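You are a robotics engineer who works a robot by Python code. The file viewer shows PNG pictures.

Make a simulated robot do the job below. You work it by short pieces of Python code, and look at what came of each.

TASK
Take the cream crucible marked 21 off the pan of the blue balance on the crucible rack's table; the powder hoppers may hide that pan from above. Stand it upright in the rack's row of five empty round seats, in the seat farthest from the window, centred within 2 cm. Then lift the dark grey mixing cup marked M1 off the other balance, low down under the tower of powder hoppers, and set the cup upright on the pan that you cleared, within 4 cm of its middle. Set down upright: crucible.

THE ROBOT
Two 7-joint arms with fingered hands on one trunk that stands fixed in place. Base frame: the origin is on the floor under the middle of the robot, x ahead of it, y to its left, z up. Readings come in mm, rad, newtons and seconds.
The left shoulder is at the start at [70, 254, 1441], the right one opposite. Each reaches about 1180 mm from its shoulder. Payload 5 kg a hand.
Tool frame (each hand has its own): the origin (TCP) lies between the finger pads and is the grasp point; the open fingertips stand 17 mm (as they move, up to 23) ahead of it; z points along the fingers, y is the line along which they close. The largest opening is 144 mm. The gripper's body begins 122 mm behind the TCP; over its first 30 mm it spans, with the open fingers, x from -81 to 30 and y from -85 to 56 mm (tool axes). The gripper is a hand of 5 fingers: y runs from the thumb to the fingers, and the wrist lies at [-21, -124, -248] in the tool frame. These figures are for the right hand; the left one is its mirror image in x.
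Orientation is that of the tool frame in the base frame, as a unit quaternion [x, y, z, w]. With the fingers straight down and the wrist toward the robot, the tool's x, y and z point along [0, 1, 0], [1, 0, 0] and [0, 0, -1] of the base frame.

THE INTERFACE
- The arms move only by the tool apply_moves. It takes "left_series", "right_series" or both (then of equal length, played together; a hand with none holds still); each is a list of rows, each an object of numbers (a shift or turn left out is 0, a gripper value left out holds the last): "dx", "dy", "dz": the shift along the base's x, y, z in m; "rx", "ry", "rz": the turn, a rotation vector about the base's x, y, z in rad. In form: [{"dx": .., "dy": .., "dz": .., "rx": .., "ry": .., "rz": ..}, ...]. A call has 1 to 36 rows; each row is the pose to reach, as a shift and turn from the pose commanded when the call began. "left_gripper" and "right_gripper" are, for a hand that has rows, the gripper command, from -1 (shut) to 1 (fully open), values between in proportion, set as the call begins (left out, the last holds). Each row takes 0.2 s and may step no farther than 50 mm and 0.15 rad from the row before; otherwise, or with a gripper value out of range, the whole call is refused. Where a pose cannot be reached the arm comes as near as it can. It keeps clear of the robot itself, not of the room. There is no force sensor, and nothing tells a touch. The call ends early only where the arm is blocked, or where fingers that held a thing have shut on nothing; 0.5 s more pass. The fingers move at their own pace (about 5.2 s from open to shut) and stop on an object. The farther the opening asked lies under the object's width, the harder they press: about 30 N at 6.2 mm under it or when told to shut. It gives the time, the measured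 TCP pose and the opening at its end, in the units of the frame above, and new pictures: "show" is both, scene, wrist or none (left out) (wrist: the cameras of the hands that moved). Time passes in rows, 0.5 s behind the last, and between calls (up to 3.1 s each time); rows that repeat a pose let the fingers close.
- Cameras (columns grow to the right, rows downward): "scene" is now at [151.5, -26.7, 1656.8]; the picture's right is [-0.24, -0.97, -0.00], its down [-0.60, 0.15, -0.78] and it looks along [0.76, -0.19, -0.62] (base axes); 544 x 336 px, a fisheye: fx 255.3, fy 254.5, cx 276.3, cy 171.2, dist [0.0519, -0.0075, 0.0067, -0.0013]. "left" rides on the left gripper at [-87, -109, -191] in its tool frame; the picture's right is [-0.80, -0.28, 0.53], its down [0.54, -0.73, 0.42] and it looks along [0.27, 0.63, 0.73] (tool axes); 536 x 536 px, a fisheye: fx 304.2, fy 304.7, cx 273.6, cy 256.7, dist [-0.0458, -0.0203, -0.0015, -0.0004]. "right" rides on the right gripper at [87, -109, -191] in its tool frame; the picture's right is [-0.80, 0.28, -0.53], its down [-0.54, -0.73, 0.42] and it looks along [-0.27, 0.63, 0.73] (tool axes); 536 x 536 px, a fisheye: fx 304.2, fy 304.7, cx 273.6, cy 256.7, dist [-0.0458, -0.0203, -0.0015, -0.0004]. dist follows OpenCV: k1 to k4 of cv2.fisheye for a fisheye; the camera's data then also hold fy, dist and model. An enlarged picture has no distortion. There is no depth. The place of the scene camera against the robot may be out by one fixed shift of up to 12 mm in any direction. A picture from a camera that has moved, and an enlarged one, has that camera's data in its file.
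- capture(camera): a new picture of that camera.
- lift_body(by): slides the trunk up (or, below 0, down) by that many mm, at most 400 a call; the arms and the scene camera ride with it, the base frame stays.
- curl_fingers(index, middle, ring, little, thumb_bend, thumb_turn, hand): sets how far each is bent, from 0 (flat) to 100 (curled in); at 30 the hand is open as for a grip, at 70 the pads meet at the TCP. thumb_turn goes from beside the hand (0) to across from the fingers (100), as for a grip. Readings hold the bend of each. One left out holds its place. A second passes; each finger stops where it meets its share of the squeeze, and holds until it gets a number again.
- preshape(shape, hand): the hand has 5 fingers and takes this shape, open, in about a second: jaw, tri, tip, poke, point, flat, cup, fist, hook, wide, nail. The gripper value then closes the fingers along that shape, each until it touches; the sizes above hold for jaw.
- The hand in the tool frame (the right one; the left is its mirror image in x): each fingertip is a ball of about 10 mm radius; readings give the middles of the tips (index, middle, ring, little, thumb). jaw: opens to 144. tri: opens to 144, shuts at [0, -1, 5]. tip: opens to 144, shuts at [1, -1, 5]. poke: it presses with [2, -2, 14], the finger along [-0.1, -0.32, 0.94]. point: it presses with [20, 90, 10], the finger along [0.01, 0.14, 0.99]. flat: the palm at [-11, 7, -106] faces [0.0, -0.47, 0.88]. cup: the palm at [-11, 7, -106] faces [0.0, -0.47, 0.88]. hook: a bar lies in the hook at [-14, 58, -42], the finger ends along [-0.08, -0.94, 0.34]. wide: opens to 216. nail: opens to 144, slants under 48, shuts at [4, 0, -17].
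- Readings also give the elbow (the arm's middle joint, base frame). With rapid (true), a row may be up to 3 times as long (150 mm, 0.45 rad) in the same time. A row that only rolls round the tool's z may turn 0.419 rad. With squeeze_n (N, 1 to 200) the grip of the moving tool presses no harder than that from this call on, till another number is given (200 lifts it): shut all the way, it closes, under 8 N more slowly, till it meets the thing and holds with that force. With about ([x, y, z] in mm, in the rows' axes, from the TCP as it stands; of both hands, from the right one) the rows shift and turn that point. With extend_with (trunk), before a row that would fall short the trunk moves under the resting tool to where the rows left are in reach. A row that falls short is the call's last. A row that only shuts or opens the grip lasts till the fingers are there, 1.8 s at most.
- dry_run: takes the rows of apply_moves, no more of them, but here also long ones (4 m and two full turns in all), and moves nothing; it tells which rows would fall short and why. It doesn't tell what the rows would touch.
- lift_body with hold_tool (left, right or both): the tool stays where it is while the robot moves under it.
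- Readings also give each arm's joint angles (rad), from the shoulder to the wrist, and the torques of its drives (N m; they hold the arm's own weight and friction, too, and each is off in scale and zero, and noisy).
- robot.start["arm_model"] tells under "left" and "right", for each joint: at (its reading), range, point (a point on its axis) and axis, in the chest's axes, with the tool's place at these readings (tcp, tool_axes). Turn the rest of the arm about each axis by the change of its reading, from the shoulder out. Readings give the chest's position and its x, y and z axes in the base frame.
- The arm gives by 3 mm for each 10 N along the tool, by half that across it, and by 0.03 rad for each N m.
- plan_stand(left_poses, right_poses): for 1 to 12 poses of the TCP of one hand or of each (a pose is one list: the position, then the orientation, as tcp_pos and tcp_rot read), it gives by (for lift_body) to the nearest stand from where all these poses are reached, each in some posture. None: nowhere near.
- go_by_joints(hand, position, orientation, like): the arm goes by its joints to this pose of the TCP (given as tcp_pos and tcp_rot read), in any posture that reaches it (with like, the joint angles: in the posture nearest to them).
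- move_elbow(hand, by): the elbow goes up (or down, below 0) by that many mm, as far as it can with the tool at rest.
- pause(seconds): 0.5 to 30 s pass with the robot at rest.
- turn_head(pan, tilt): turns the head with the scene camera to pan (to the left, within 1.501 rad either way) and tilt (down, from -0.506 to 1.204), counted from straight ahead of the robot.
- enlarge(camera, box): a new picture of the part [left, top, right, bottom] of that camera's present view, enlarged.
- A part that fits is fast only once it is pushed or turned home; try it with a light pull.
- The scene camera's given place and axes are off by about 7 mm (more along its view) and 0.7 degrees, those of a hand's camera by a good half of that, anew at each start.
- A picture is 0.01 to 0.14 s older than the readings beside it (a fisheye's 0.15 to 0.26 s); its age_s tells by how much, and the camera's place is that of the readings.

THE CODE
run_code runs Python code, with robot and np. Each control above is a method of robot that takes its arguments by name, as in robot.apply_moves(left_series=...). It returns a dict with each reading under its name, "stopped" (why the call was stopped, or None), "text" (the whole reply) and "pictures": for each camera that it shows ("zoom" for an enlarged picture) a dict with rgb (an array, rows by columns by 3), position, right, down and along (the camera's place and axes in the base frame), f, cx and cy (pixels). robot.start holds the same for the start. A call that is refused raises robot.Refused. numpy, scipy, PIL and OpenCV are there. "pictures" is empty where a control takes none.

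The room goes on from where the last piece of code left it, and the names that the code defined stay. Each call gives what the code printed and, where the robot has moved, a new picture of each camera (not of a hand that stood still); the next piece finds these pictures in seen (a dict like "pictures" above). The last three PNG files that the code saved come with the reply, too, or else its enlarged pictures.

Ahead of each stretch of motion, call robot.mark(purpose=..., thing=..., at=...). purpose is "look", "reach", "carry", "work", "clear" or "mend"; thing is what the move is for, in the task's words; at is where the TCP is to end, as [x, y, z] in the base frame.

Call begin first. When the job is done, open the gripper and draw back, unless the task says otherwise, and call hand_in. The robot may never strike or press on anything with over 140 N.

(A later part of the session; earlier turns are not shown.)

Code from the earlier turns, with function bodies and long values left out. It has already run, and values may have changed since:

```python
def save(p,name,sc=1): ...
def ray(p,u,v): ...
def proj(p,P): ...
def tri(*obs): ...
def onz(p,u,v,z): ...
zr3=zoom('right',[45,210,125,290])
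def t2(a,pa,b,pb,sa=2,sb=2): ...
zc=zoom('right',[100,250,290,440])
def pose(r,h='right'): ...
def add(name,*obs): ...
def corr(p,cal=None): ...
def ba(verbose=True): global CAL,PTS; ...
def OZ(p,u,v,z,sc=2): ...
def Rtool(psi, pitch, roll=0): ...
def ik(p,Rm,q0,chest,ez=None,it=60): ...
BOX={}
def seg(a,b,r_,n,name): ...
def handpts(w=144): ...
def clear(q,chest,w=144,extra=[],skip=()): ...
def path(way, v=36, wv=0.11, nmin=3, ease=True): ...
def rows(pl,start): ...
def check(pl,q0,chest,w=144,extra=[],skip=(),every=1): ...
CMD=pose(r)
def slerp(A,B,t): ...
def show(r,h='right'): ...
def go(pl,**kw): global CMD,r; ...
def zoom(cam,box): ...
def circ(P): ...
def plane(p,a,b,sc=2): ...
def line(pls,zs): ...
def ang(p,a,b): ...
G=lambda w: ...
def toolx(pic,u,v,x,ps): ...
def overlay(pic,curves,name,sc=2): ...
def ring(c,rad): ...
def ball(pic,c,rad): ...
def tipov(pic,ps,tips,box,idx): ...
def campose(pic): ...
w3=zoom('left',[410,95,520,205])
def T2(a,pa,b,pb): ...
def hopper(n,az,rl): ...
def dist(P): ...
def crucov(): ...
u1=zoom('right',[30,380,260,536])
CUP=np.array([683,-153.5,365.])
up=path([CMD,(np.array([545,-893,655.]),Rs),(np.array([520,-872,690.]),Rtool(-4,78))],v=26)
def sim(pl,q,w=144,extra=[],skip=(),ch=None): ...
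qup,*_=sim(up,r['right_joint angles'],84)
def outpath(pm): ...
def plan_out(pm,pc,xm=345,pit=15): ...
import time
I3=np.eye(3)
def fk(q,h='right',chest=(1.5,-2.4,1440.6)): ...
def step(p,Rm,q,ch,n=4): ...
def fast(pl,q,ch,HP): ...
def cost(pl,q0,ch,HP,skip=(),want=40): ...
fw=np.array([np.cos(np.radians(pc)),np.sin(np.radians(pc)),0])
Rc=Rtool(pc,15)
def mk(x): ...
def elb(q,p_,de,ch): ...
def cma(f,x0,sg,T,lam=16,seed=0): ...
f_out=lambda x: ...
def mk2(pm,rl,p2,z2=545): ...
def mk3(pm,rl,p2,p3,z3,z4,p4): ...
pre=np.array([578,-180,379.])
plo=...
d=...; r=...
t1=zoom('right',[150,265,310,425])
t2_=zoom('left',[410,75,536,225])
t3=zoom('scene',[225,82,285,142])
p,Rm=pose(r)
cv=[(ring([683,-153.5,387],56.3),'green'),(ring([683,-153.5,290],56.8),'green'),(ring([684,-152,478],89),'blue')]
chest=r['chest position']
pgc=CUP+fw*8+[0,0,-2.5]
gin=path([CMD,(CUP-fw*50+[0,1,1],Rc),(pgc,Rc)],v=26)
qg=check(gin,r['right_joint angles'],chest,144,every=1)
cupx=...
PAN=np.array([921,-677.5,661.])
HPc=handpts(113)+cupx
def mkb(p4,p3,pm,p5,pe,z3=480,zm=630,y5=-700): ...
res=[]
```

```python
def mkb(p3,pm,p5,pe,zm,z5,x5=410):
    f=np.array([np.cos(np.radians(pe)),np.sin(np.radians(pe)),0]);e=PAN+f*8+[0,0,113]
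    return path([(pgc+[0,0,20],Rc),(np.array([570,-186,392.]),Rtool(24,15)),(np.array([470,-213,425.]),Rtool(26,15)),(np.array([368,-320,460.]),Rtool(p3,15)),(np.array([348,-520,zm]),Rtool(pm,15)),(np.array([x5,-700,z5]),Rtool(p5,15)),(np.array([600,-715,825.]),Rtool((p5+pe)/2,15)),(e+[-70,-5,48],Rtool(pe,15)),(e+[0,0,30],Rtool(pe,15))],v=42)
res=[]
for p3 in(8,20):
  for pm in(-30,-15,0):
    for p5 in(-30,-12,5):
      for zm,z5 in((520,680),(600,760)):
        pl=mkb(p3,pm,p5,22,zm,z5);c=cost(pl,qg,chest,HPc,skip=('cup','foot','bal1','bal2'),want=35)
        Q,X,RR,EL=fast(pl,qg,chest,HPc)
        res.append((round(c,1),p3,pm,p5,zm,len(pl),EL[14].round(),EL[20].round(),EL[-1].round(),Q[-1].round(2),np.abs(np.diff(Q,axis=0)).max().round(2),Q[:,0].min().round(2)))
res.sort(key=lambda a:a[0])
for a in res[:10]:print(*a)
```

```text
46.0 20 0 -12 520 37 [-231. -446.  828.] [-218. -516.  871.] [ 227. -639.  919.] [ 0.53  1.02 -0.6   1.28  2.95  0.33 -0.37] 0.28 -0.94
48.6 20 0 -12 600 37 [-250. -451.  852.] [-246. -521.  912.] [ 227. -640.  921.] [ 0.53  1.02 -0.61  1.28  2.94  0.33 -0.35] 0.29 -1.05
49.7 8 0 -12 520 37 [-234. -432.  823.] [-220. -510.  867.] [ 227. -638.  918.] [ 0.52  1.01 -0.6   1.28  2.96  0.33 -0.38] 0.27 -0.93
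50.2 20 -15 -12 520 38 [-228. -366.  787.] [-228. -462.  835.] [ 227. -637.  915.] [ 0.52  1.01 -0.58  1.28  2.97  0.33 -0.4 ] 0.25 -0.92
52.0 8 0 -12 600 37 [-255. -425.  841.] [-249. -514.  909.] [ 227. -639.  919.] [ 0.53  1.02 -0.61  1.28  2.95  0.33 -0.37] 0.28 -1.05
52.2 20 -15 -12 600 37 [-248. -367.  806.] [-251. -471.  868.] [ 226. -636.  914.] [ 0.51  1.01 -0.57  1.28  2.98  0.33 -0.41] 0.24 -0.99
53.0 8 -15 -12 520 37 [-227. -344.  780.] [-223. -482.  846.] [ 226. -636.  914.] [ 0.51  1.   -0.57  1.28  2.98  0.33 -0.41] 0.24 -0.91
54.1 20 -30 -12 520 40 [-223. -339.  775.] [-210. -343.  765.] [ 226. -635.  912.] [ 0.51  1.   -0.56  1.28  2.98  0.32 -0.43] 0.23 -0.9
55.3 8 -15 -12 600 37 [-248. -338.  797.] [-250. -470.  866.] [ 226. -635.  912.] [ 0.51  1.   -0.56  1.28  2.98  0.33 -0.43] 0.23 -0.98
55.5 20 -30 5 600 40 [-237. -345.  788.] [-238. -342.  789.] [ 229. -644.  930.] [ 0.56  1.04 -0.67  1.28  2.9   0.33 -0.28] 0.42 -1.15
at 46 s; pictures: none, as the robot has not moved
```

```python
res=[]
for pe in(-5,5,12):
 for p3 in(20,):
  for pm in(-15,0,12):
    for p5 in(-25,-12,0):
      for zm,z5 in((520,680),(580,740)):
        pl=mkb(p3,pm,p5,pe,zm,z5);c=cost(pl,qg,chest,HPc,skip=('cup','foot','bal1','bal2'),want=35)
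        Q,X,RR,EL=fast(pl,qg,chest,HPc)
        res.append((round(c,1),p3,pm,p5,pe,zm,z5,len(pl),EL[20].round(),EL[-1].round(),Q[-1].round(2),np.abs(np.diff(Q,axis=0)).max().round(2),Q[:,0].min().round(2),Q[:,4].max().round(2)))
res.sort(key=lambda a:a[0])
for a in res[:10]:print(*a)
plb=mkb(*res[0][1:7]);q=check(plb,qg,chest,113,extra=cupx,skip=('cup','foot'),every=2)
```

```text
14.7 20 -15 -25 -5 520 680 38 [-208. -420.  793.] [ 264. -528.  807.] [ 0.45  0.65 -0.21  1.37  2.68  0.87 -0.56] 0.12 -0.8 2.77
15.0 20 -15 -25 -5 580 740 37 [-223. -433.  813.] [ 264. -530.  808.] [ 0.45  0.65 -0.22  1.37  2.68  0.87 -0.55] 0.12 -0.86 2.77
15.4 20 0 -25 -5 520 680 37 [-199. -465.  811.] [ 263. -536.  813.] [ 0.45  0.67 -0.25  1.37  2.69  0.88 -0.53] 0.12 -0.88 2.77
15.9 20 0 -25 -5 580 740 36 [-212. -488.  840.] [ 263. -541.  817.] [ 0.46  0.69 -0.27  1.37  2.69  0.89 -0.51] 0.12 -0.97 2.78
16.3 20 12 -25 -5 520 680 37 [-202. -490.  832.] [ 263. -544.  820.] [ 0.46  0.69 -0.28  1.37  2.7   0.89 -0.5 ] 0.14 -0.95 2.78
19.5 20 -15 -12 -5 520 680 38 [-228. -463.  836.] [ 263. -557.  832.] [ 0.48  0.74 -0.35  1.37  2.72  0.91 -0.45] 0.16 -0.9 2.81
19.7 20 -15 -12 -5 580 740 37 [-245. -473.  863.] [ 263. -557.  833.] [ 0.48  0.74 -0.35  1.37  2.72  0.91 -0.44] 0.16 -0.97 2.81
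20.0 20 0 -12 -5 520 680 37 [-218. -516.  871.] [ 263. -562.  838.] [ 0.49  0.75 -0.38  1.37  2.73  0.92 -0.43] 0.17 -0.92 2.81
21.5 20 12 -12 -5 520 680 37 [-212. -539.  889.] [ 263. -566.  843.] [ 0.5   0.77 -0.41  1.37  2.73  0.92 -0.4 ] 0.19 -0.97 2.82
22.8 20 0 -12 -5 580 740 36 [-232. -532.  906.] [ 263. -565.  841.] [ 0.49  0.76 -0.4   1.37  2.73  0.92 -0.41] 0.19 -1.02 2.82
0 [ 677. -155.  383.] elb [  68. -273.  663.] [-0.07  0.07 -0.42  1.17  1.33  0.69  0.37]  [(17, 'bal1', 'CUP'), (30, 'flange', 'palm'), (63, 'column', 'upper')]
2 [ 612. -174.  387.] elb [   6. -303.  669.] [-0.21  0.14 -0.42  1.31  1.32  0.69  0.38]  [(22, 'bal1', 'CUP'), (28, 'frame', 'CUP'), (47, 'slantR', 'fing')]
4 [ 534. -195.  401.] elb [ -62. -340.  690.] [-0.36  0.22 -0.43  1.47  1.31  0.71  0.4 ]  [(26, 'frame', 'CUP'), (36, 'bal1', 'CUP'), (47, 'flange', 'CUP')]
6 [ 461. -218.  428.] elb [-125. -379.  724.] [-0.52  0.31 -0.42  1.62  1.3   0.73  0.43]  [(53, 'frame', 'CUP'), (53, 'post', 'fing'), (60, 'slantR', 'CUP')]
8 [ 399. -268.  445.] elb [-171. -413.  762.] [-0.65  0.38 -0.39  1.71  1.29  0.79  0.49]  [(44, 'post', 'CUP'), (66, 'slantR', 'CUP'), (71, 'frame', 'CUP')]
10 [ 364. -338.  465.] elb [-201. -435.  795.] [-0.76  0.43 -0.31  1.77  1.34  0.84  0.52]  [(44, 'post', 'CUP'), (98, 'frame', 'CUP'), (98, 'slantR', 'CUP')]
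12 [ 355. -404.  482.] elb [-222. -409.  799.] [-0.8   0.36 -0.2   1.82  1.46  0.89  0.45]  [(38, 'post', 'CUP'), (107, 'slantR', 'CUP'), (115, 'frame', 'CUP')]
14 [ 350. -463.  498.] elb [-229. -375.  791.] [-0.8   0.27 -0.1   1.86  1.58  0.95  0.35]  [(37, 'post', 'CUP'), (134, 'slantR', 'CUP'), (137, 'column', 'fore')]
16 [ 348. -535.  528.] elb [-228. -365.  787.] [-0.79  0.24  0.02  1.92  1.74  0.98  0.23]  [(36, 'post', 'CUP'), (140, 'bracket', 'CUP'), (150, 'hop4', 'upper')]
18 [ 359. -604.  571.] elb [-223. -386.  790.] [-0.79  0.28  0.14  1.99  1.91  0.98  0.11]  [(26, 'post', 'CUP'), (105, 'bracket', 'CUP'), (150, 'hop4', 'upper')]
20 [ 380. -664.  623.] elb [-208. -417.  791.] [-0.76  0.34  0.25  2.06  2.11  1.   -0.03]  [(43, 'post', 'thumb'), (79, 'bracket', 'thumb'), (149, 'rack', 'CUP')]
22 [ 414. -701.  686.] elb [-184. -454.  792.] [-0.72  0.42  0.33  2.14  2.3   1.06 -0.19]  [(52, 'post', 'thumb'), (66, 'bracket', 'thumb'), (101, 'rack', 'CUP')]
24 [ 466. -709.  748.] elb [-146. -497.  795.] [-0.65  0.53  0.37  2.2   2.46  1.13 -0.33]  [(35, 'post', 'CUP'), (51, 'bracket', 'CUP'), (88, 'crucs', 'CUP')]
26 [ 529. -713.  800.] elb [ -94. -543.  802.] [-0.55  0.64  0.37  2.19  2.62  1.16 -0.43]  [(46, 'bracket', 'CUP'), (55, 'post', 'CUP'), (93, 'crucs', 'CUP')]
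28 [ 606. -715.  825.] elb [ -27. -577.  808.] [-0.39  0.75  0.3   2.11  2.71  1.15 -0.48]  [(65, 'bracket', 'CUP'), (74, 'post', 'CUP'), (81, 'bal2f', 'CUP')]
30 [ 687. -708.  825.] elb [  43. -591.  809.] [-0.19  0.8   0.16  1.96  2.75  1.1  -0.5 ]  [(66, 'bal2f', 'CUP'), (71, 'bal2', 'CUP'), (105, 'post', 'CUP')]
32 [ 768. -695.  824.] elb [ 113. -588.  807.] [ 0.03  0.8   0.01  1.81  2.77  1.03 -0.53]  [(50, 'bal2', 'CUP'), (61, 'hop6', 'cam'), (64, 'bal2f', 'CUP')]
34 [ 850. -684.  822.] elb [ 188. -567.  805.] [ 0.25  0.75 -0.12  1.62  2.76  0.96 -0.57]  [(37, 'hop6', 'cam'), (48, 'bal2', 'CUP'), (64, 'bal2f', 'CUP')]
36 [ 916. -679.  808.] elb [ 252. -536.  806.] [ 0.42  0.67 -0.2   1.41  2.69  0.89 -0.56]  [(34, 'bal2', 'CUP'), (35, 'hop6', 'fore'), (52, 'cone6', 'fore')]
37 [ 929. -678.  804.] elb [ 264. -529.  807.] [ 0.45  0.65 -0.21  1.37  2.68  0.87 -0.56]  [(29, 'bal2', 'CUP'), (36, 'hop6', 'fore'), (53, 'cone6', 'fore')]
at 46 s; pictures: none, as the robot has not moved
```

```python
for a in((790,595),(803,770)):
    for b in((690,590),(595,612)): print(a,b,T2(u1,a,zc,b))
d=robot.dry_run(right_series=rows(gin,CMD))['text'];print(d)
if d.startswith('every row'):
    robot.mark(purpose="reach",thing="dark grey mixing cup marked M1",at=list(pgc))
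    go(gin)
    go([CMD],right_gripper=G(96),squeeze_n=30)
    def cupov(c=np.array([683,-153.5,387.]),Rr=I3):
        p,Rm=pose(r)
        cv=[([c+Rr@a for a in ring([0,0,0],56.3)],'green'),([c+Rr@a for a in ring([0,0,-97],56.8)],'green'),([c+Rr@np.array([60*a,60*b,-135]) for a,b in((1,1),(1,-1),(-1,-1),(-1,1),(1,1))],'green')]
        return cv
    t4=zoom('right',[170,210,360,400]);t5=zoom('left',[410,95,520,205])
    overlay(t4,cupov(),'a.png');overlay(t5,cupov(),'b.png')
```

```text
(790, 595) (690, 590) (array([ 541.99 , -651.332,  270.221]), [1.4, 1.4])
(790, 595) (595, 612) (array([ 524.812, -624.097,  168.887]), [2.7, 2.7])
(803, 770) (690, 590) (array([ 521.841, -623.106,  364.571]), [0.8, 0.8])
(803, 770) (595, 612) (array([ 503.56 , -594.74 ,  292.111]), [1.8, 1.8])
every row is in reach
right fingertips at the last pose, as now bent (base frame): [[727.0, -220.0, 371.0], [723.0, -225.0, 347.0], [713.0, -230.0, 326.0], [682.0, -239.0, 312.0], [663.0, -71.0, 363.0]]
t 47.6 stopped None tcp [ 691.5 -150.   364.5] err [1.1 0.5 2. ] [-0.003  0.006 -0.005] w 143.1 bend [31.0, 30.0, 30.0, 30.0, 32.0, 97.0]
 elbow [91.1, -261.7, 662.0] q [-0.023, 0.049, -0.421, 1.077, 1.29, 0.71, 0.422] chest [1.9, 1.4, 1130.8] 
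 tips [[9.1, 79.3, 4.4], [-16.1, 82.0, 6.5], [-38.6, 82.6, -0.2], [-61.4, 80.3, -26.9], [-0.4, -83.7, 2.7]] 
 tau [18.99, -3.49, 0.06, 16.5, -2.27, 1.76, -0.23]
t 49.3 stopped None tcp [ 691.9 -150.4  364.3] err [1.5 0.1 1.8] [-0.008  0.007 -0.009] w 110.3 bend [43.0, 41.0, 41.0, 44.0, 37.0, 99.0]
 elbow [92.2, -261.0, 660.8] q [-0.023, 0.045, -0.419, 1.073, 1.29, 0.714, 0.415] chest [2.0, 1.3, 1130.8] 
 tips [[7.9, 59.7, 5.9], [-16.1, 61.6, 5.6], [-39.4, 63.1, -0.4], [-60.8, 59.3, -16.3], [0.8, -61.4, 6.1]] 
 tau [17.94, -4.55, -1.46, 17.01, -2.19, 1.44, -0.19]
at 49 s; pictures: scene, right, a.png, b.png
```

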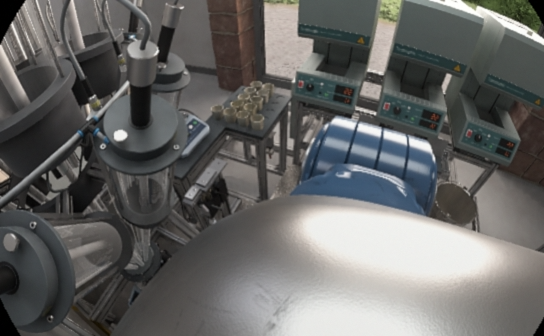

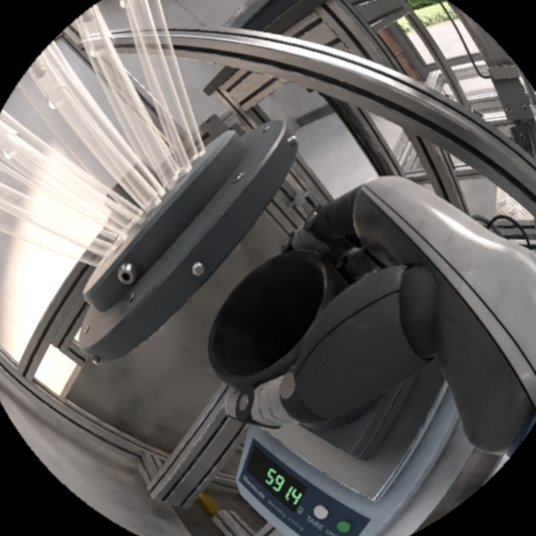

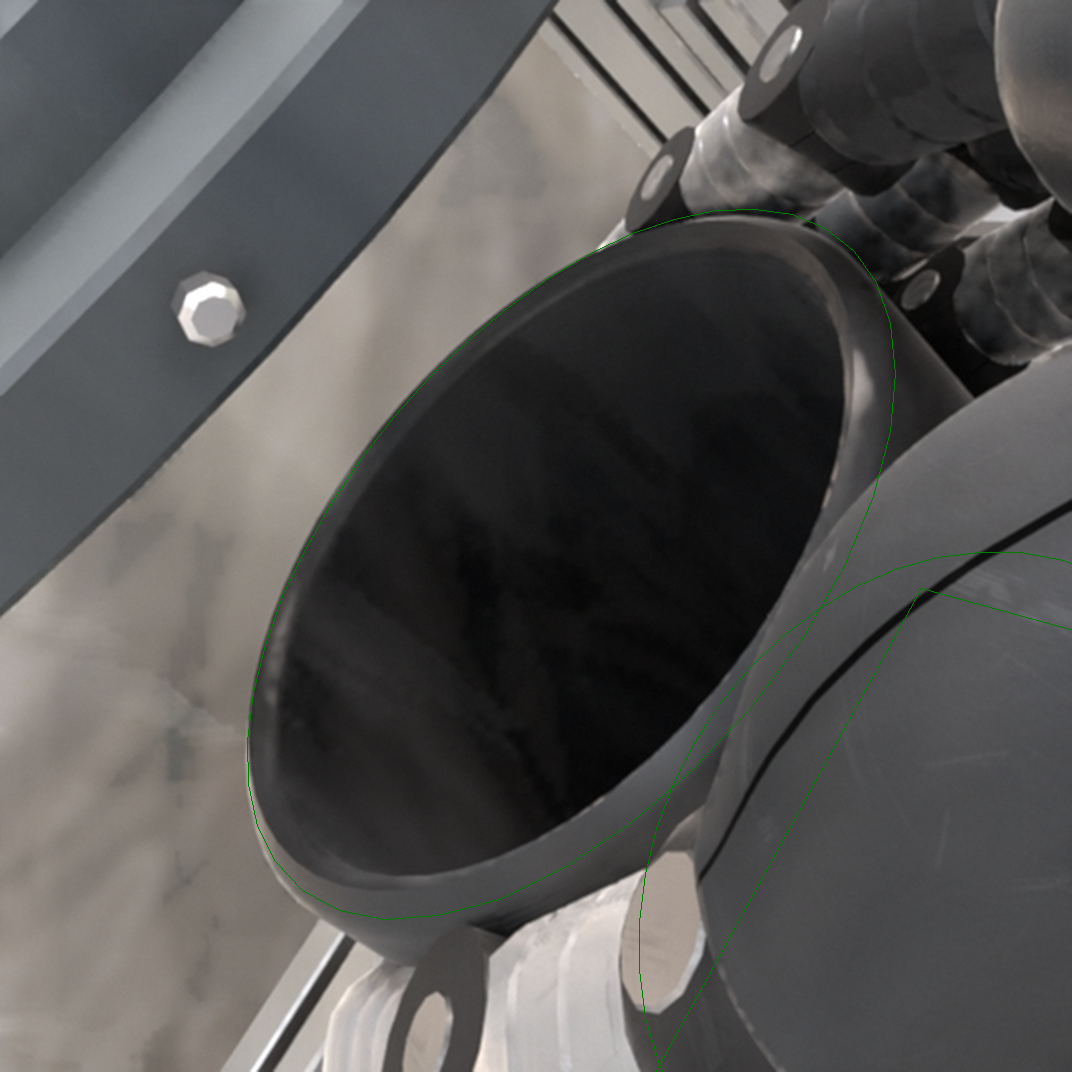

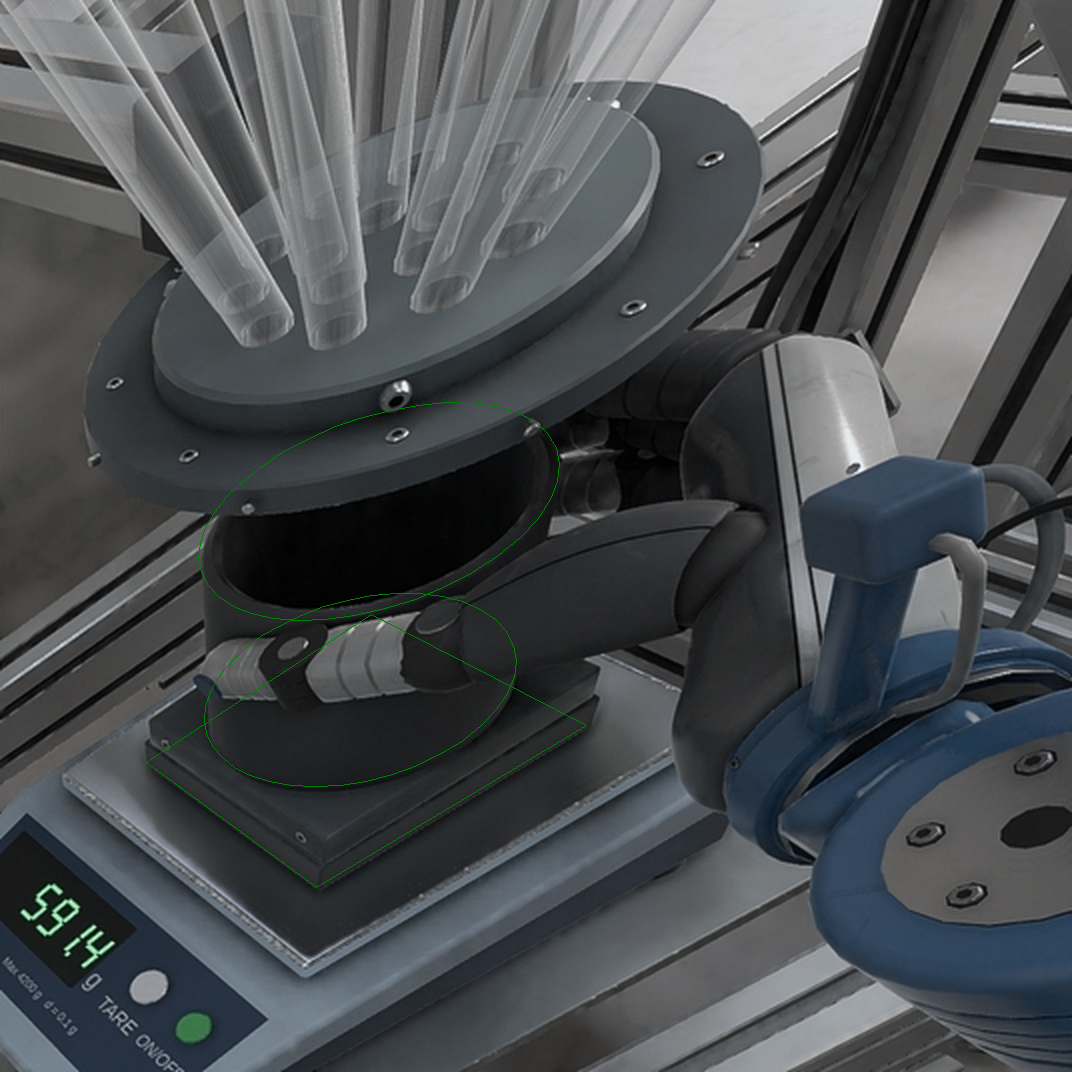

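```python
BOX['bars']=([485,-655,0],[560,-560,385])
PGc=pose(r);CC=PGc[1].T@(np.array([683,-153.5,387.])-PGc[0])
robot.mark(purpose="carry",thing="dark grey mixing cup marked M1",at=[929,-677,773])
go(path([CMD,(pgc+[-4,-1,24],Rc)],v=11))
def held():
    p,Rm=pose(r);return cupov(p+Rm@CC,Rm@PGc[1].T)
t6=zoom('right',[170,210,360,400]);t7=zoom('left',[410,95,520,205])
overlay(t6,held(),'a.png');overlay(t7,held(),'b.png')
```

```text
t 50.7 stopped None tcp [ 685.3 -151.   386.8] err [-1.1  0.5  0.3] [-0.003  0.008 -0.005] w 109.4 bend [43.0, 42.0, 41.0, 44.0, 37.0, 99.0]
 elbow [69.8, -268.1, 664.9] q [-0.068, 0.059, -0.408, 1.187, 1.354, 0.688, 0.323] chest [2.2, 1.2, 1131.0] 
 tips [[7.9, 59.7, 5.9], [-16.1, 61.2, 5.4], [-39.6, 62.2, -0.6], [-60.8, 59.3, -16.3], [-0.8, -62.5, 5.9]] 
 tau [23.29, -3.89, -0.29, 21.07, -3.02, 2.31, 0.13]
at 51 s; pictures: scene, right, a.png, b.png
```

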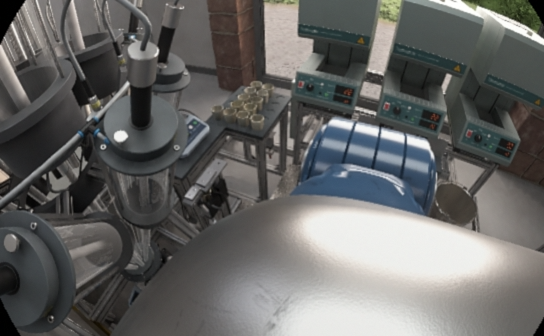

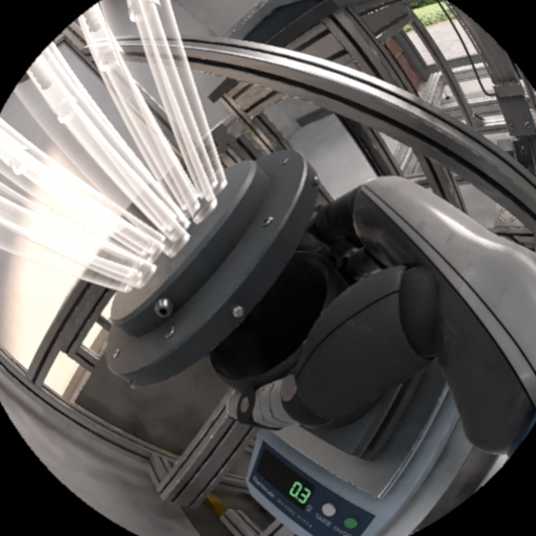

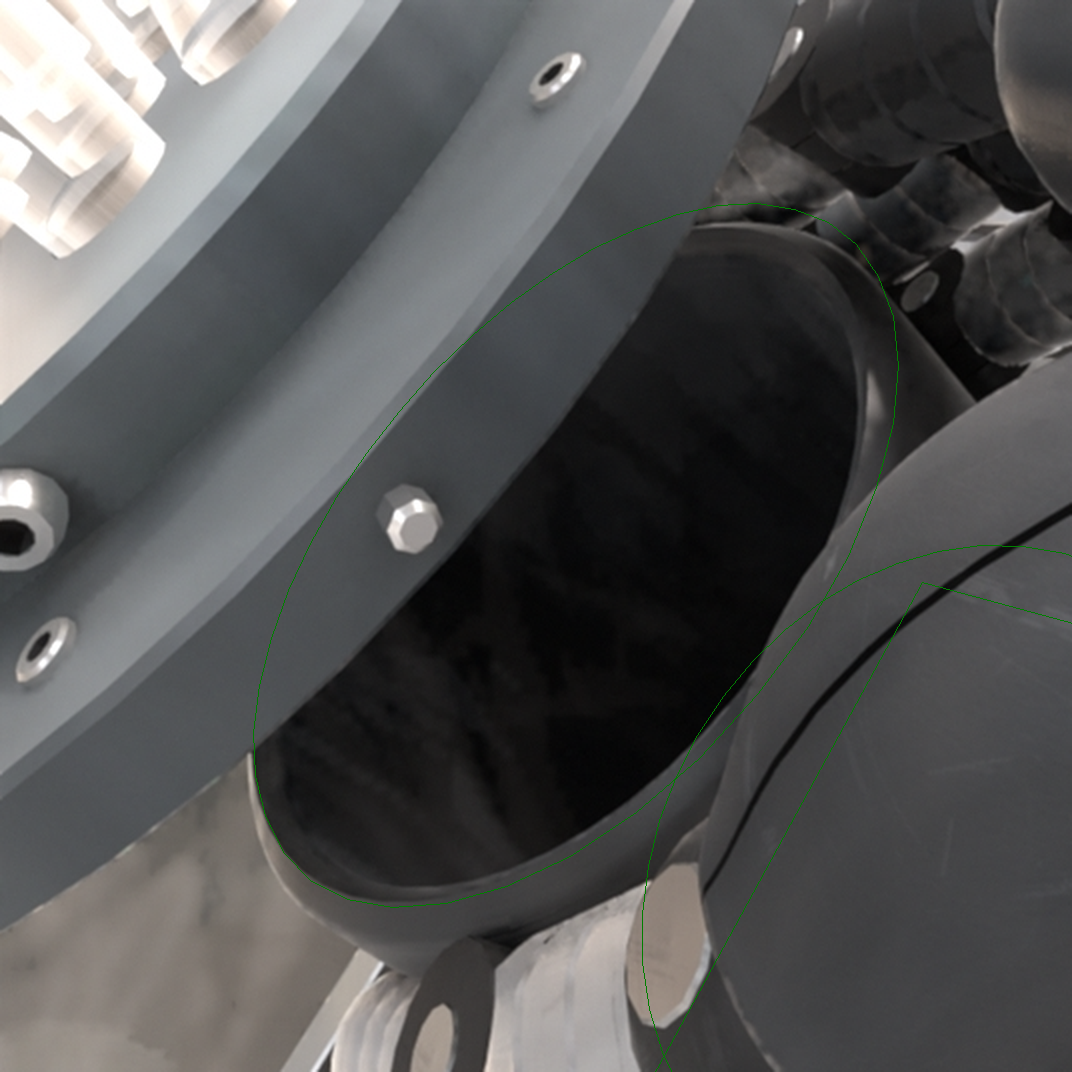

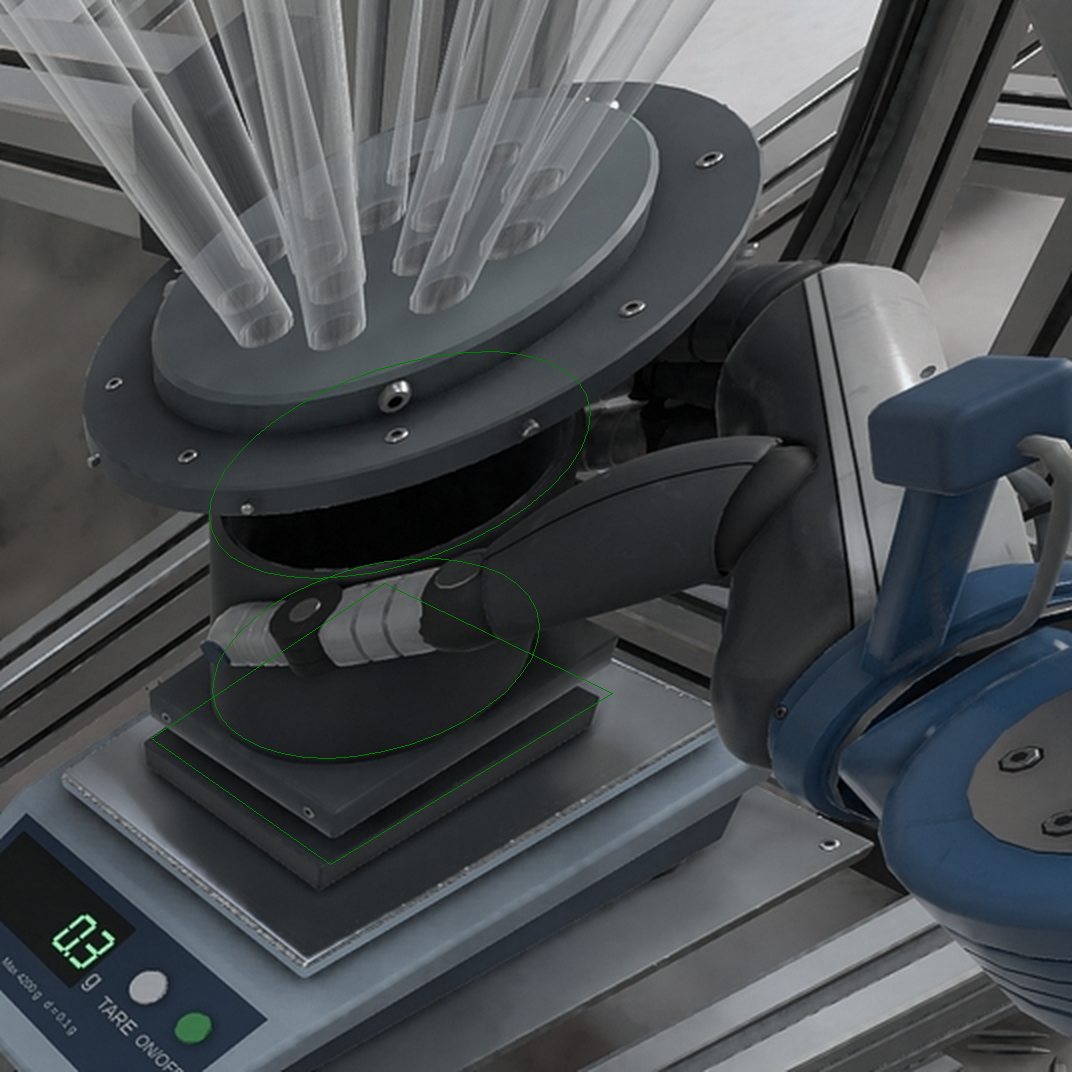

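```python
def zat(pic,u,v,xy):
    o,d=ray(corr(pic),(u+.5)/2-.5,(v+.5)/2-.5);t=(np.array(xy)-o[:2])@d[:2]/(d[:2]@d[:2]);return (o+t*d).round(1)
t8=zoom('left',[445,165,495,215]);save(t8,'a.png',2)
c0=PTS['bbNL'][:2]
print([zat(w3,*a,c0) for a in((321,841),(319,860),(318,891))],[zat(zr3,*a,PTS['bbNR'][:2]) for a in((663,789),(663,808),(664,838))])
p,Rm=pose(r);c1=(p+Rm@PGc[1].T@(np.r_[c0,275]-PGc[0]));print(c1,[zat(t7,*a,c1[:2]) for a in((335,815),(334,838))],[zat(t7,*a,c0) for a in((322,862),(320,890))])
cupx=[(Rc.T@(CUP+[0,0,z]-pgc),56,'CUP') for z in(-30,-38)]+[(Rc.T@(CUP+[a*53,b*53,-83]-pgc),11,'CUP') for a in(-1,0,1) for b in(-1,0,1)]+[(Rc.T@(CUP+[47*np.cos(t),47*np.sin(t),14]-pgc),10,'CUP') for t in np.arange(8)*np.pi/4]
BOX['foot']=([622,-214,252],[744,-92,274])
Rp=Rtool(3,15)
plb=path([CMD,(np.array([570,-186,394.]),Rtool(24,15)),(np.array([470,-213,425.]),Rtool(26,15)),(np.array([366,-320,460.]),Rtool(20,15)),(np.array([342,-520,520.]),Rtool(-12,15)),(np.array([405,-705,670.]),Rtool(-24,15)),(np.array([590,-735,795.]),Rtool(-14,15)),(np.array([715,-722,808.]),Rtool(-5,15))],v=42)
print(len(plb));q=check(plb,r['right_joint angles'],chest,113,extra=cupx,skip=('cup',),every=2)
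pl2=path([plb[-1],(np.array([860,-692,802.]),Rp),(np.array([929,-677,778.]),Rp)],v=34)
q=check(pl2,q,chest,113,extra=cupx,skip=('cup',),every=2)
print(robot.dry_run(right_series=rows(plb,CMD))['text'])
print(robot.dry_run(right_series=rows(plb[1::2]+pl2+[(np.array([929,-677,750.]),Rp)],CMD))['text'])
```

```text
[array([621.5, -92.5, 291.3]), array([621.7, -92.3, 277.8]), array([621.5, -92.6, 254.4])] [array([ 621.7, -213.2,  298.5]), array([ 621.8, -213.3,  282.1]), array([ 622. , -213.7,  255.1])]
[614.567 -93.031 297.835] [array([614.8, -92.7, 311.2]), array([614.6, -93. , 295.7])] [array([620.7, -93.4, 273. ]), array([620.7, -93.5, 251.8])]
32
0 [ 673. -156.  387.] elb [  62. -275.  663.] [-0.09  0.08 -0.42  1.2   1.34  0.69  0.35]  [(21, 'foot', 'CUP'), (27, 'flange', 'palm'), (43, 'bal1', 'CUP')]
2 [ 608. -175.  390.] elb [   2. -306.  670.] [-0.22  0.15 -0.42  1.33  1.33  0.69  0.37]  [(25, 'foot', 'CUP'), (44, 'frame', 'CUP'), (46, 'slantR', 'fing')]
4 [ 530. -195.  403.] elb [ -66. -344.  691.] [-0.37  0.23 -0.43  1.48  1.32  0.71  0.4 ]  [(47, 'flange', 'CUP'), (50, 'frame', 'CUP'), (56, 'foot', 'CUP')]
6 [ 457. -220.  429.] elb [-127. -382.  726.] [-0.52  0.31 -0.43  1.63  1.3   0.74  0.43]  [(54, 'post', 'fing'), (65, 'slantR', 'CUP'), (75, 'frame', 'CUP')]
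8 [ 395. -270.  446.] elb [-172. -416.  764.] [-0.66  0.39 -0.39  1.71  1.3   0.8   0.49]  [(43, 'post', 'CUP'), (79, 'slantR', 'CUP'), (89, 'column', 'fore')]
10 [ 361. -340.  466.] elb [-202. -438.  797.] [-0.76  0.43 -0.31  1.77  1.35  0.85  0.53]  [(48, 'post', 'CUP'), (113, 'slantR', 'CUP'), (119, 'column', 'fore')]
12 [ 350. -411.  484.] elb [-224. -416.  805.] [-0.81  0.37 -0.19  1.83  1.47  0.9   0.46]  [(44, 'post', 'CUP'), (125, 'slantR', 'CUP'), (126, 'bars', 'CUP')]
14 [ 343. -478.  504.] elb [-233. -388.  800.] [-0.82  0.3  -0.08  1.87  1.6   0.95  0.36]  [(44, 'post', 'CUP'), (113, 'bars', 'CUP'), (150, 'hop4', 'upper')]
16 [ 344. -552.  537.] elb [-234. -389.  801.] [-0.82  0.29  0.04  1.94  1.77  0.96  0.25]  [(41, 'post', 'CUP'), (94, 'bars', 'CUP'), (138, 'bracket', 'CUP')]
18 [ 358. -620.  580.] elb [-226. -408.  802.] [-0.81  0.33  0.16  2.01  1.95  0.97  0.12]  [(35, 'post', 'CUP'), (106, 'bracket', 'CUP'), (118, 'bars', 'CUP')]
20 [ 382. -679.  632.] elb [-208. -439.  803.] [-0.78  0.39  0.26  2.06  2.15  1.01 -0.02]  [(48, 'post', 'thumb'), (81, 'bracket', 'thumb'), (139, 'rack', 'CUP')]
22 [ 423. -713.  692.] elb [-179. -479.  805.] [-0.73  0.48  0.34  2.12  2.34  1.06 -0.17]  [(56, 'post', 'CUP'), (71, 'bracket', 'thumb'), (93, 'rack', 'CUP')]
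24 [ 484. -726.  745.] elb [-135. -526.  810.] [-0.65  0.6   0.37  2.14  2.5   1.09 -0.28]  [(53, 'post', 'CUP'), (61, 'bracket', 'CUP'), (68, 'crucs', 'CUP')]
26 [ 555. -734.  784.] elb [ -79. -569.  820.] [-0.54  0.72  0.35  2.1   2.64  1.09 -0.36]  [(68, 'bracket', 'CUP'), (74, 'post', 'CUP'), (81, 'crucs', 'CUP')]
28 [ 634. -733.  802.] elb [ -14. -600.  829.] [-0.38  0.82  0.26  1.99  2.73  1.04 -0.4 ]  [(67, 'bal2f', 'CUP'), (89, 'post', 'CUP'), (90, 'bracket', 'CUP')]
30 [ 702. -724.  808.] elb [  39. -614.  835.] [-0.22  0.88  0.14  1.88  2.78  0.96 -0.42]  [(65, 'bal2', 'CUP'), (70, 'bal2f', 'CUP'), (104, 'bracket', 'wrist')]
31 [ 715. -722.  808.] elb [  50. -615.  836.] [-0.18  0.88  0.11  1.86  2.79  0.94 -0.43]  [(60, 'bal2', 'CUP'), (71, 'bal2f', 'CUP'), (105, 'bracket', 'wrist')]
0 [ 725. -720.  808.] elb [  58. -616.  836.] [-0.16  0.89  0.09  1.84  2.8   0.93 -0.43]  [(57, 'bal2', 'CUP'), (70, 'bal2f', 'CUP'), (105, 'bracket', 'wrist')]
2 [ 777. -709.  807.] elb [ 100. -616.  837.] [-0.02  0.89 -0.01  1.74  2.82  0.84 -0.46]  [(54, 'bal2', 'CUP'), (69, 'bal2f', 'CUP'), (97, 'hop6', 'cam')]
4 [ 840. -696.  804.] elb [ 156. -602.  832.] [ 0.17  0.86 -0.13  1.6   2.84  0.77 -0.51]  [(51, 'bal2', 'CUP'), (66, 'bal2f', 'CUP'), (77, 'hop6', 'cam')]
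6 [ 901. -683.  791.] elb [ 216. -571.  821.] [ 0.34  0.77 -0.22  1.43  2.79  0.73 -0.54]  [(38, 'bal2', 'CUP'), (56, 'bal2f', 'CUP'), (74, 'hop6', 'cam')]
8 [ 929. -677.  778.] elb [ 244. -552.  816.] [ 0.41  0.71 -0.24  1.33  2.75  0.69 -0.54]  [(25, 'bal2', 'CUP'), (58, 'bal2f', 'CUP'), (67, 'bracket', 'fore')]
every row is in reach
right fingertips at the last pose, as now bent (base frame): [[718.0, -780.0, 816.0], [711.0, -782.0, 793.0], [700.0, -782.0, 772.0], [679.0, -777.0, 756.0], [727.0, -660.0, 807.0]]
every row is in reach
right fingertips at the last pose, as now bent (base frame): [[941.0, -734.0, 758.0], [933.0, -737.0, 735.0], [923.0, -738.0, 714.0], [901.0, -736.0, 698.0], [932.0, -614.0, 749.0]]
at 51 s; pictures: scene, a.png
```

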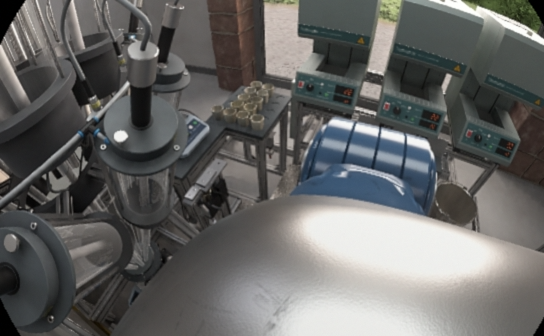

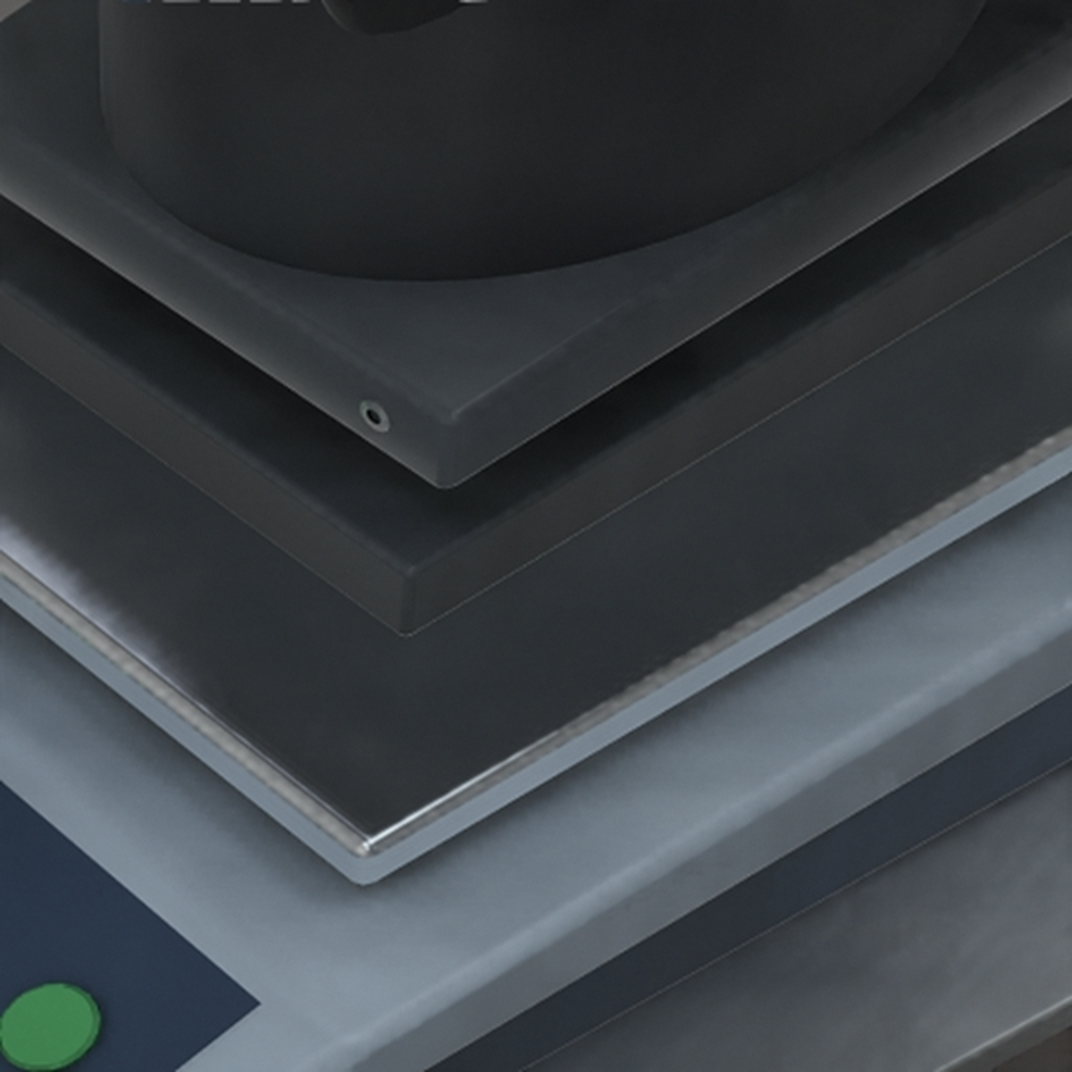

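```python
robot.mark(purpose="carry",thing="dark grey mixing cup marked M1",at=[929,-677,753])
go(plb)
def cupov(c,Rr):
    return [([c+Rr@a for a in ring([0,0,0],56.3)],'green'),([c+Rr@a for a in ring([0,0,-97],56.8)],'green'),([c+Rr@np.array([60*a,60*b,-115]) for a,b in((1,1),(1,-1),(-1,-1),(-1,1),(1,1))],'green')]
panov=[([PAN+[90*a,90*b,0] for a,b in((1,1),(1,-1),(-1,-1),(-1,1),(1,1))],'red')]
s1=zoom('right',[110,200,380,470]);s2=zoom('scene',[160,70,260,170])
overlay(s1,held()+panov,'a.png');overlay(s2,held()+panov,'b.png')
```

```text
t 58.2 stopped None tcp [ 714.9 -721.4  810.8] err [-0.1  0.6  2.8] [-0.001  0.005 -0.007] w 110.0 bend [43.0, 42.0, 41.0, 44.0, 37.0, 99.0]
 elbow [47.1, -617.1, 836.9] q [-0.187, 0.878, 0.122, 1.885, 2.793, 0.972, -0.445] chest [2.5, -1.8, 1130.3] 
 tips [[7.9, 59.7, 5.9], [-15.8, 61.1, 6.2], [-39.9, 62.2, 0.5], [-60.1, 60.0, -17.0], [0.6, -62.2, 6.1]] 
 tau [23.49, 29.6, 18.5, 15.19, -4.25, -1.34, 0.19]
at 58 s; pictures: scene, right, a.png, b.png
```

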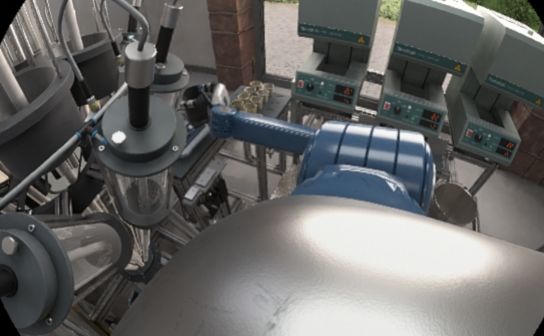

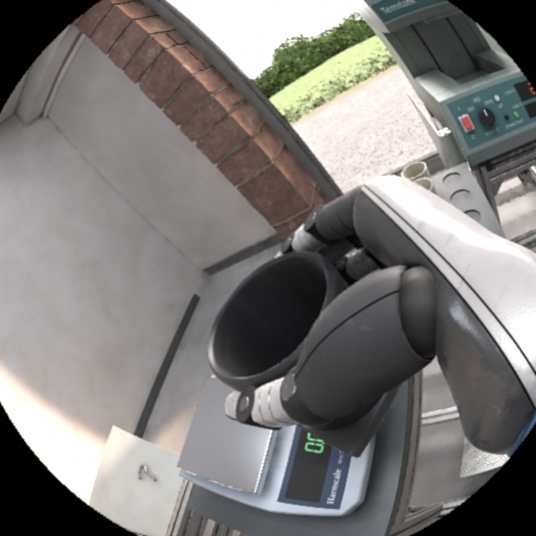

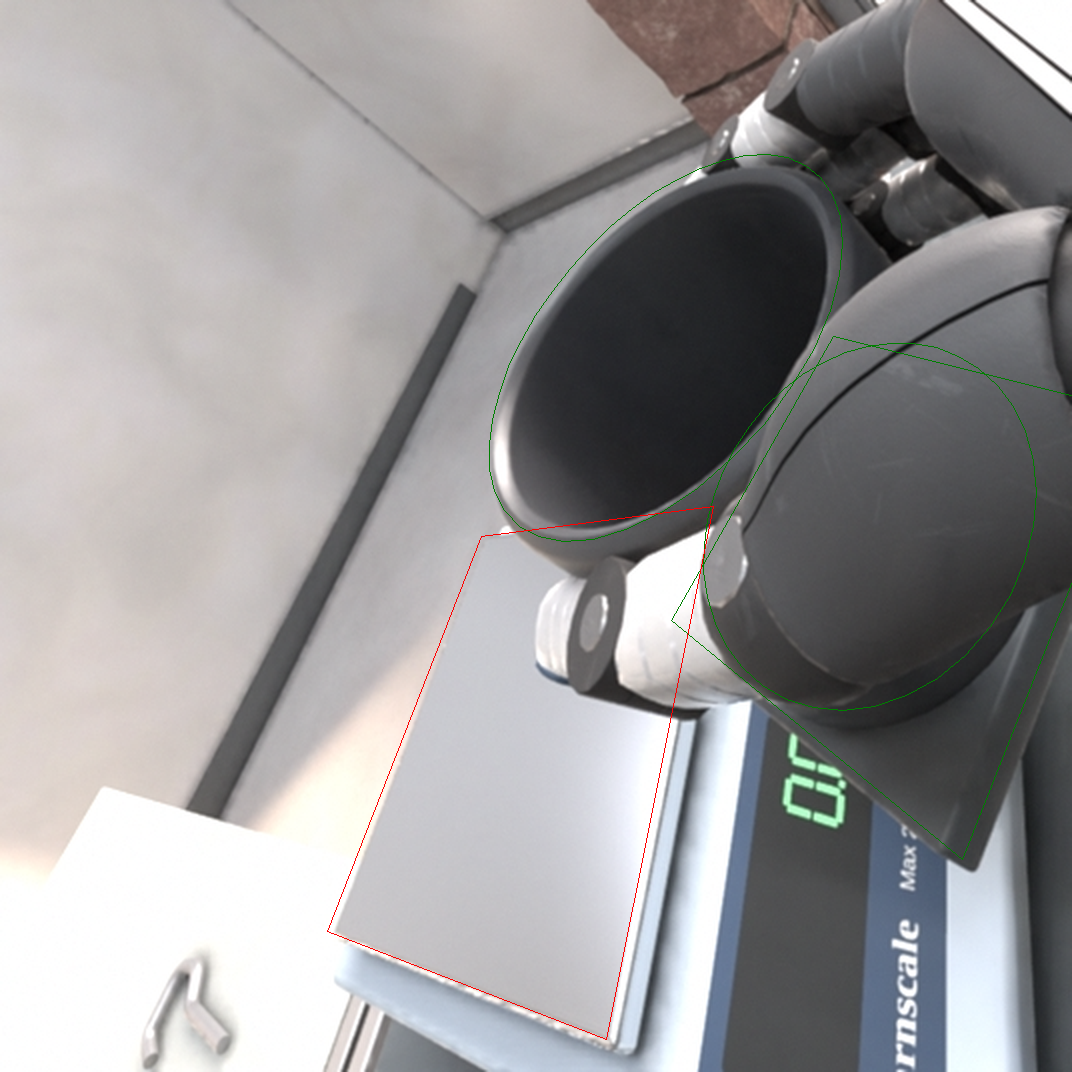

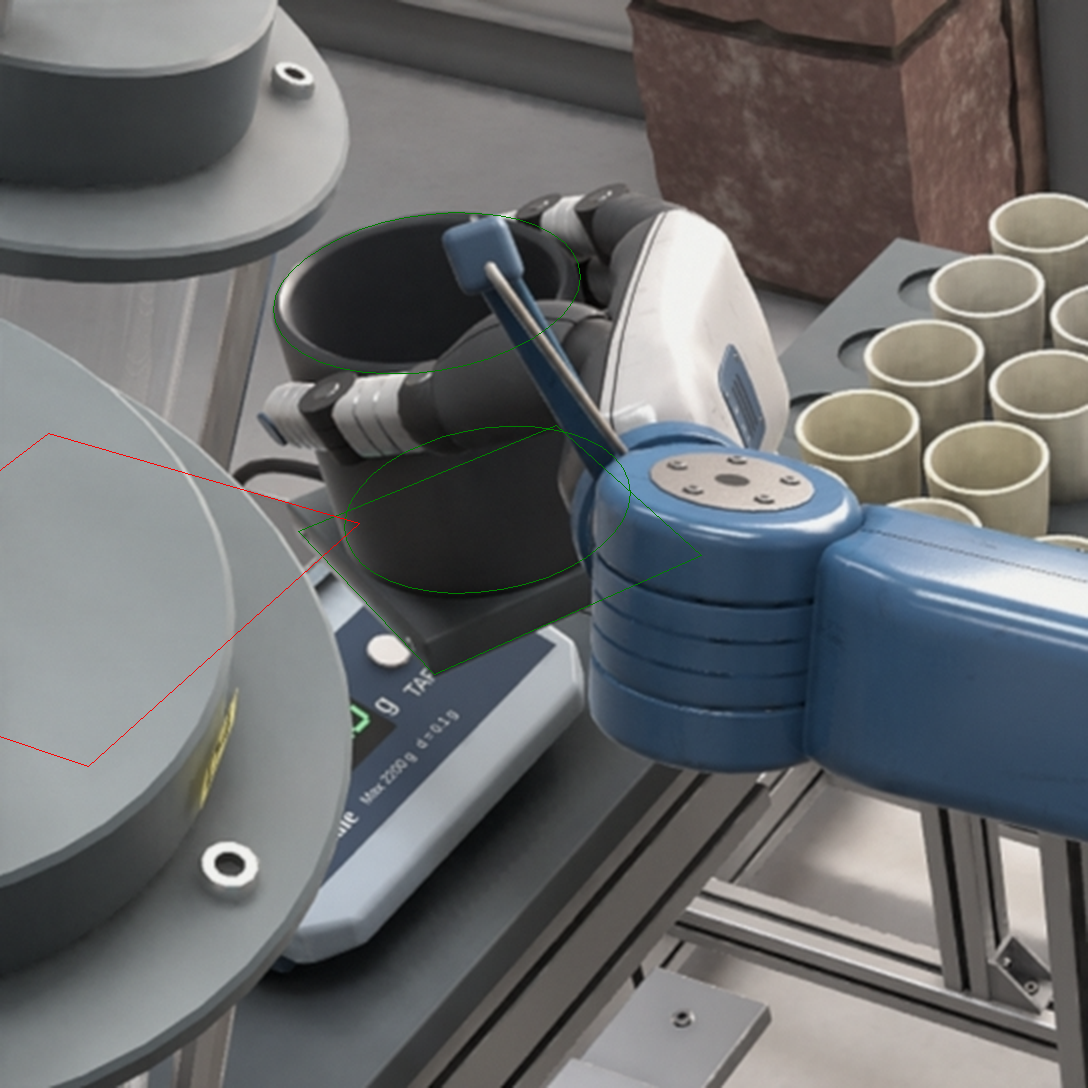

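```python
pe=np.array([927.5,-677.5,752.])
pl=path([CMD,(np.array([860,-692,800.]),Rp),(pe+[-2,0,22],Rp),(pe+[0,0,6],Rp)],v=30)+[(pe+[0,0,2.5],Rp),(pe,Rp)]
print(sim(pl,r['right_joint angles'],113,skip=('cup',))[:3])
d=robot.dry_run(right_series=rows(pl,CMD))['text'];print(d)
if d.startswith('every row'):
    go(pl)
    s3=zoom('right',[220,340,430,536]);overlay(s3,held()+panov,'a.png')
    s4=zoom('scene',[160,90,240,170]);overlay(s4,held()+panov,'b.png')
```

```text
(array([ 0.397,  0.684, -0.231,  1.29 ,  2.689,  0.65 , -0.508]), [(28, 'bal2/fing'), (47, 'bracket/fore'), (53, 'bal2f/palm'), (72, 'hop6/cam'), (78, 'hop6/fore')], np.float64(0.03))
every row is in reach
right fingertips at the last pose, as now bent (base frame): [[939.0, -735.0, 760.0], [933.0, -737.0, 737.0], [921.0, -739.0, 715.0], [899.0, -738.0, 700.0], [931.0, -614.0, 752.0]]
t 60.9 stopped None tcp [ 927.2 -675.4  755.5] err [-0.3  2.1  3.5] [-0.008  0.006 -0.003] w 110.0 bend [43.0, 42.0, 42.0, 44.0, 37.0, 99.0]
 elbow [238.8, -544.7, 807.4] q [0.391, 0.693, -0.232, 1.325, 2.702, 0.677, -0.524] chest [4.2, -1.0, 1130.6] 
 tips [[8.4, 57.4, 6.8], [-15.8, 61.1, 6.2], [-38.5, 62.7, 0.4], [-60.1, 60.0, -17.0], [1.1, -61.8, 5.7]] 
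 tau [33.78, 23.09, 11.04, 14.12, -2.01, -0.77, -0.06]
at 61 s; pictures: scene, right, a.png, b.png
```

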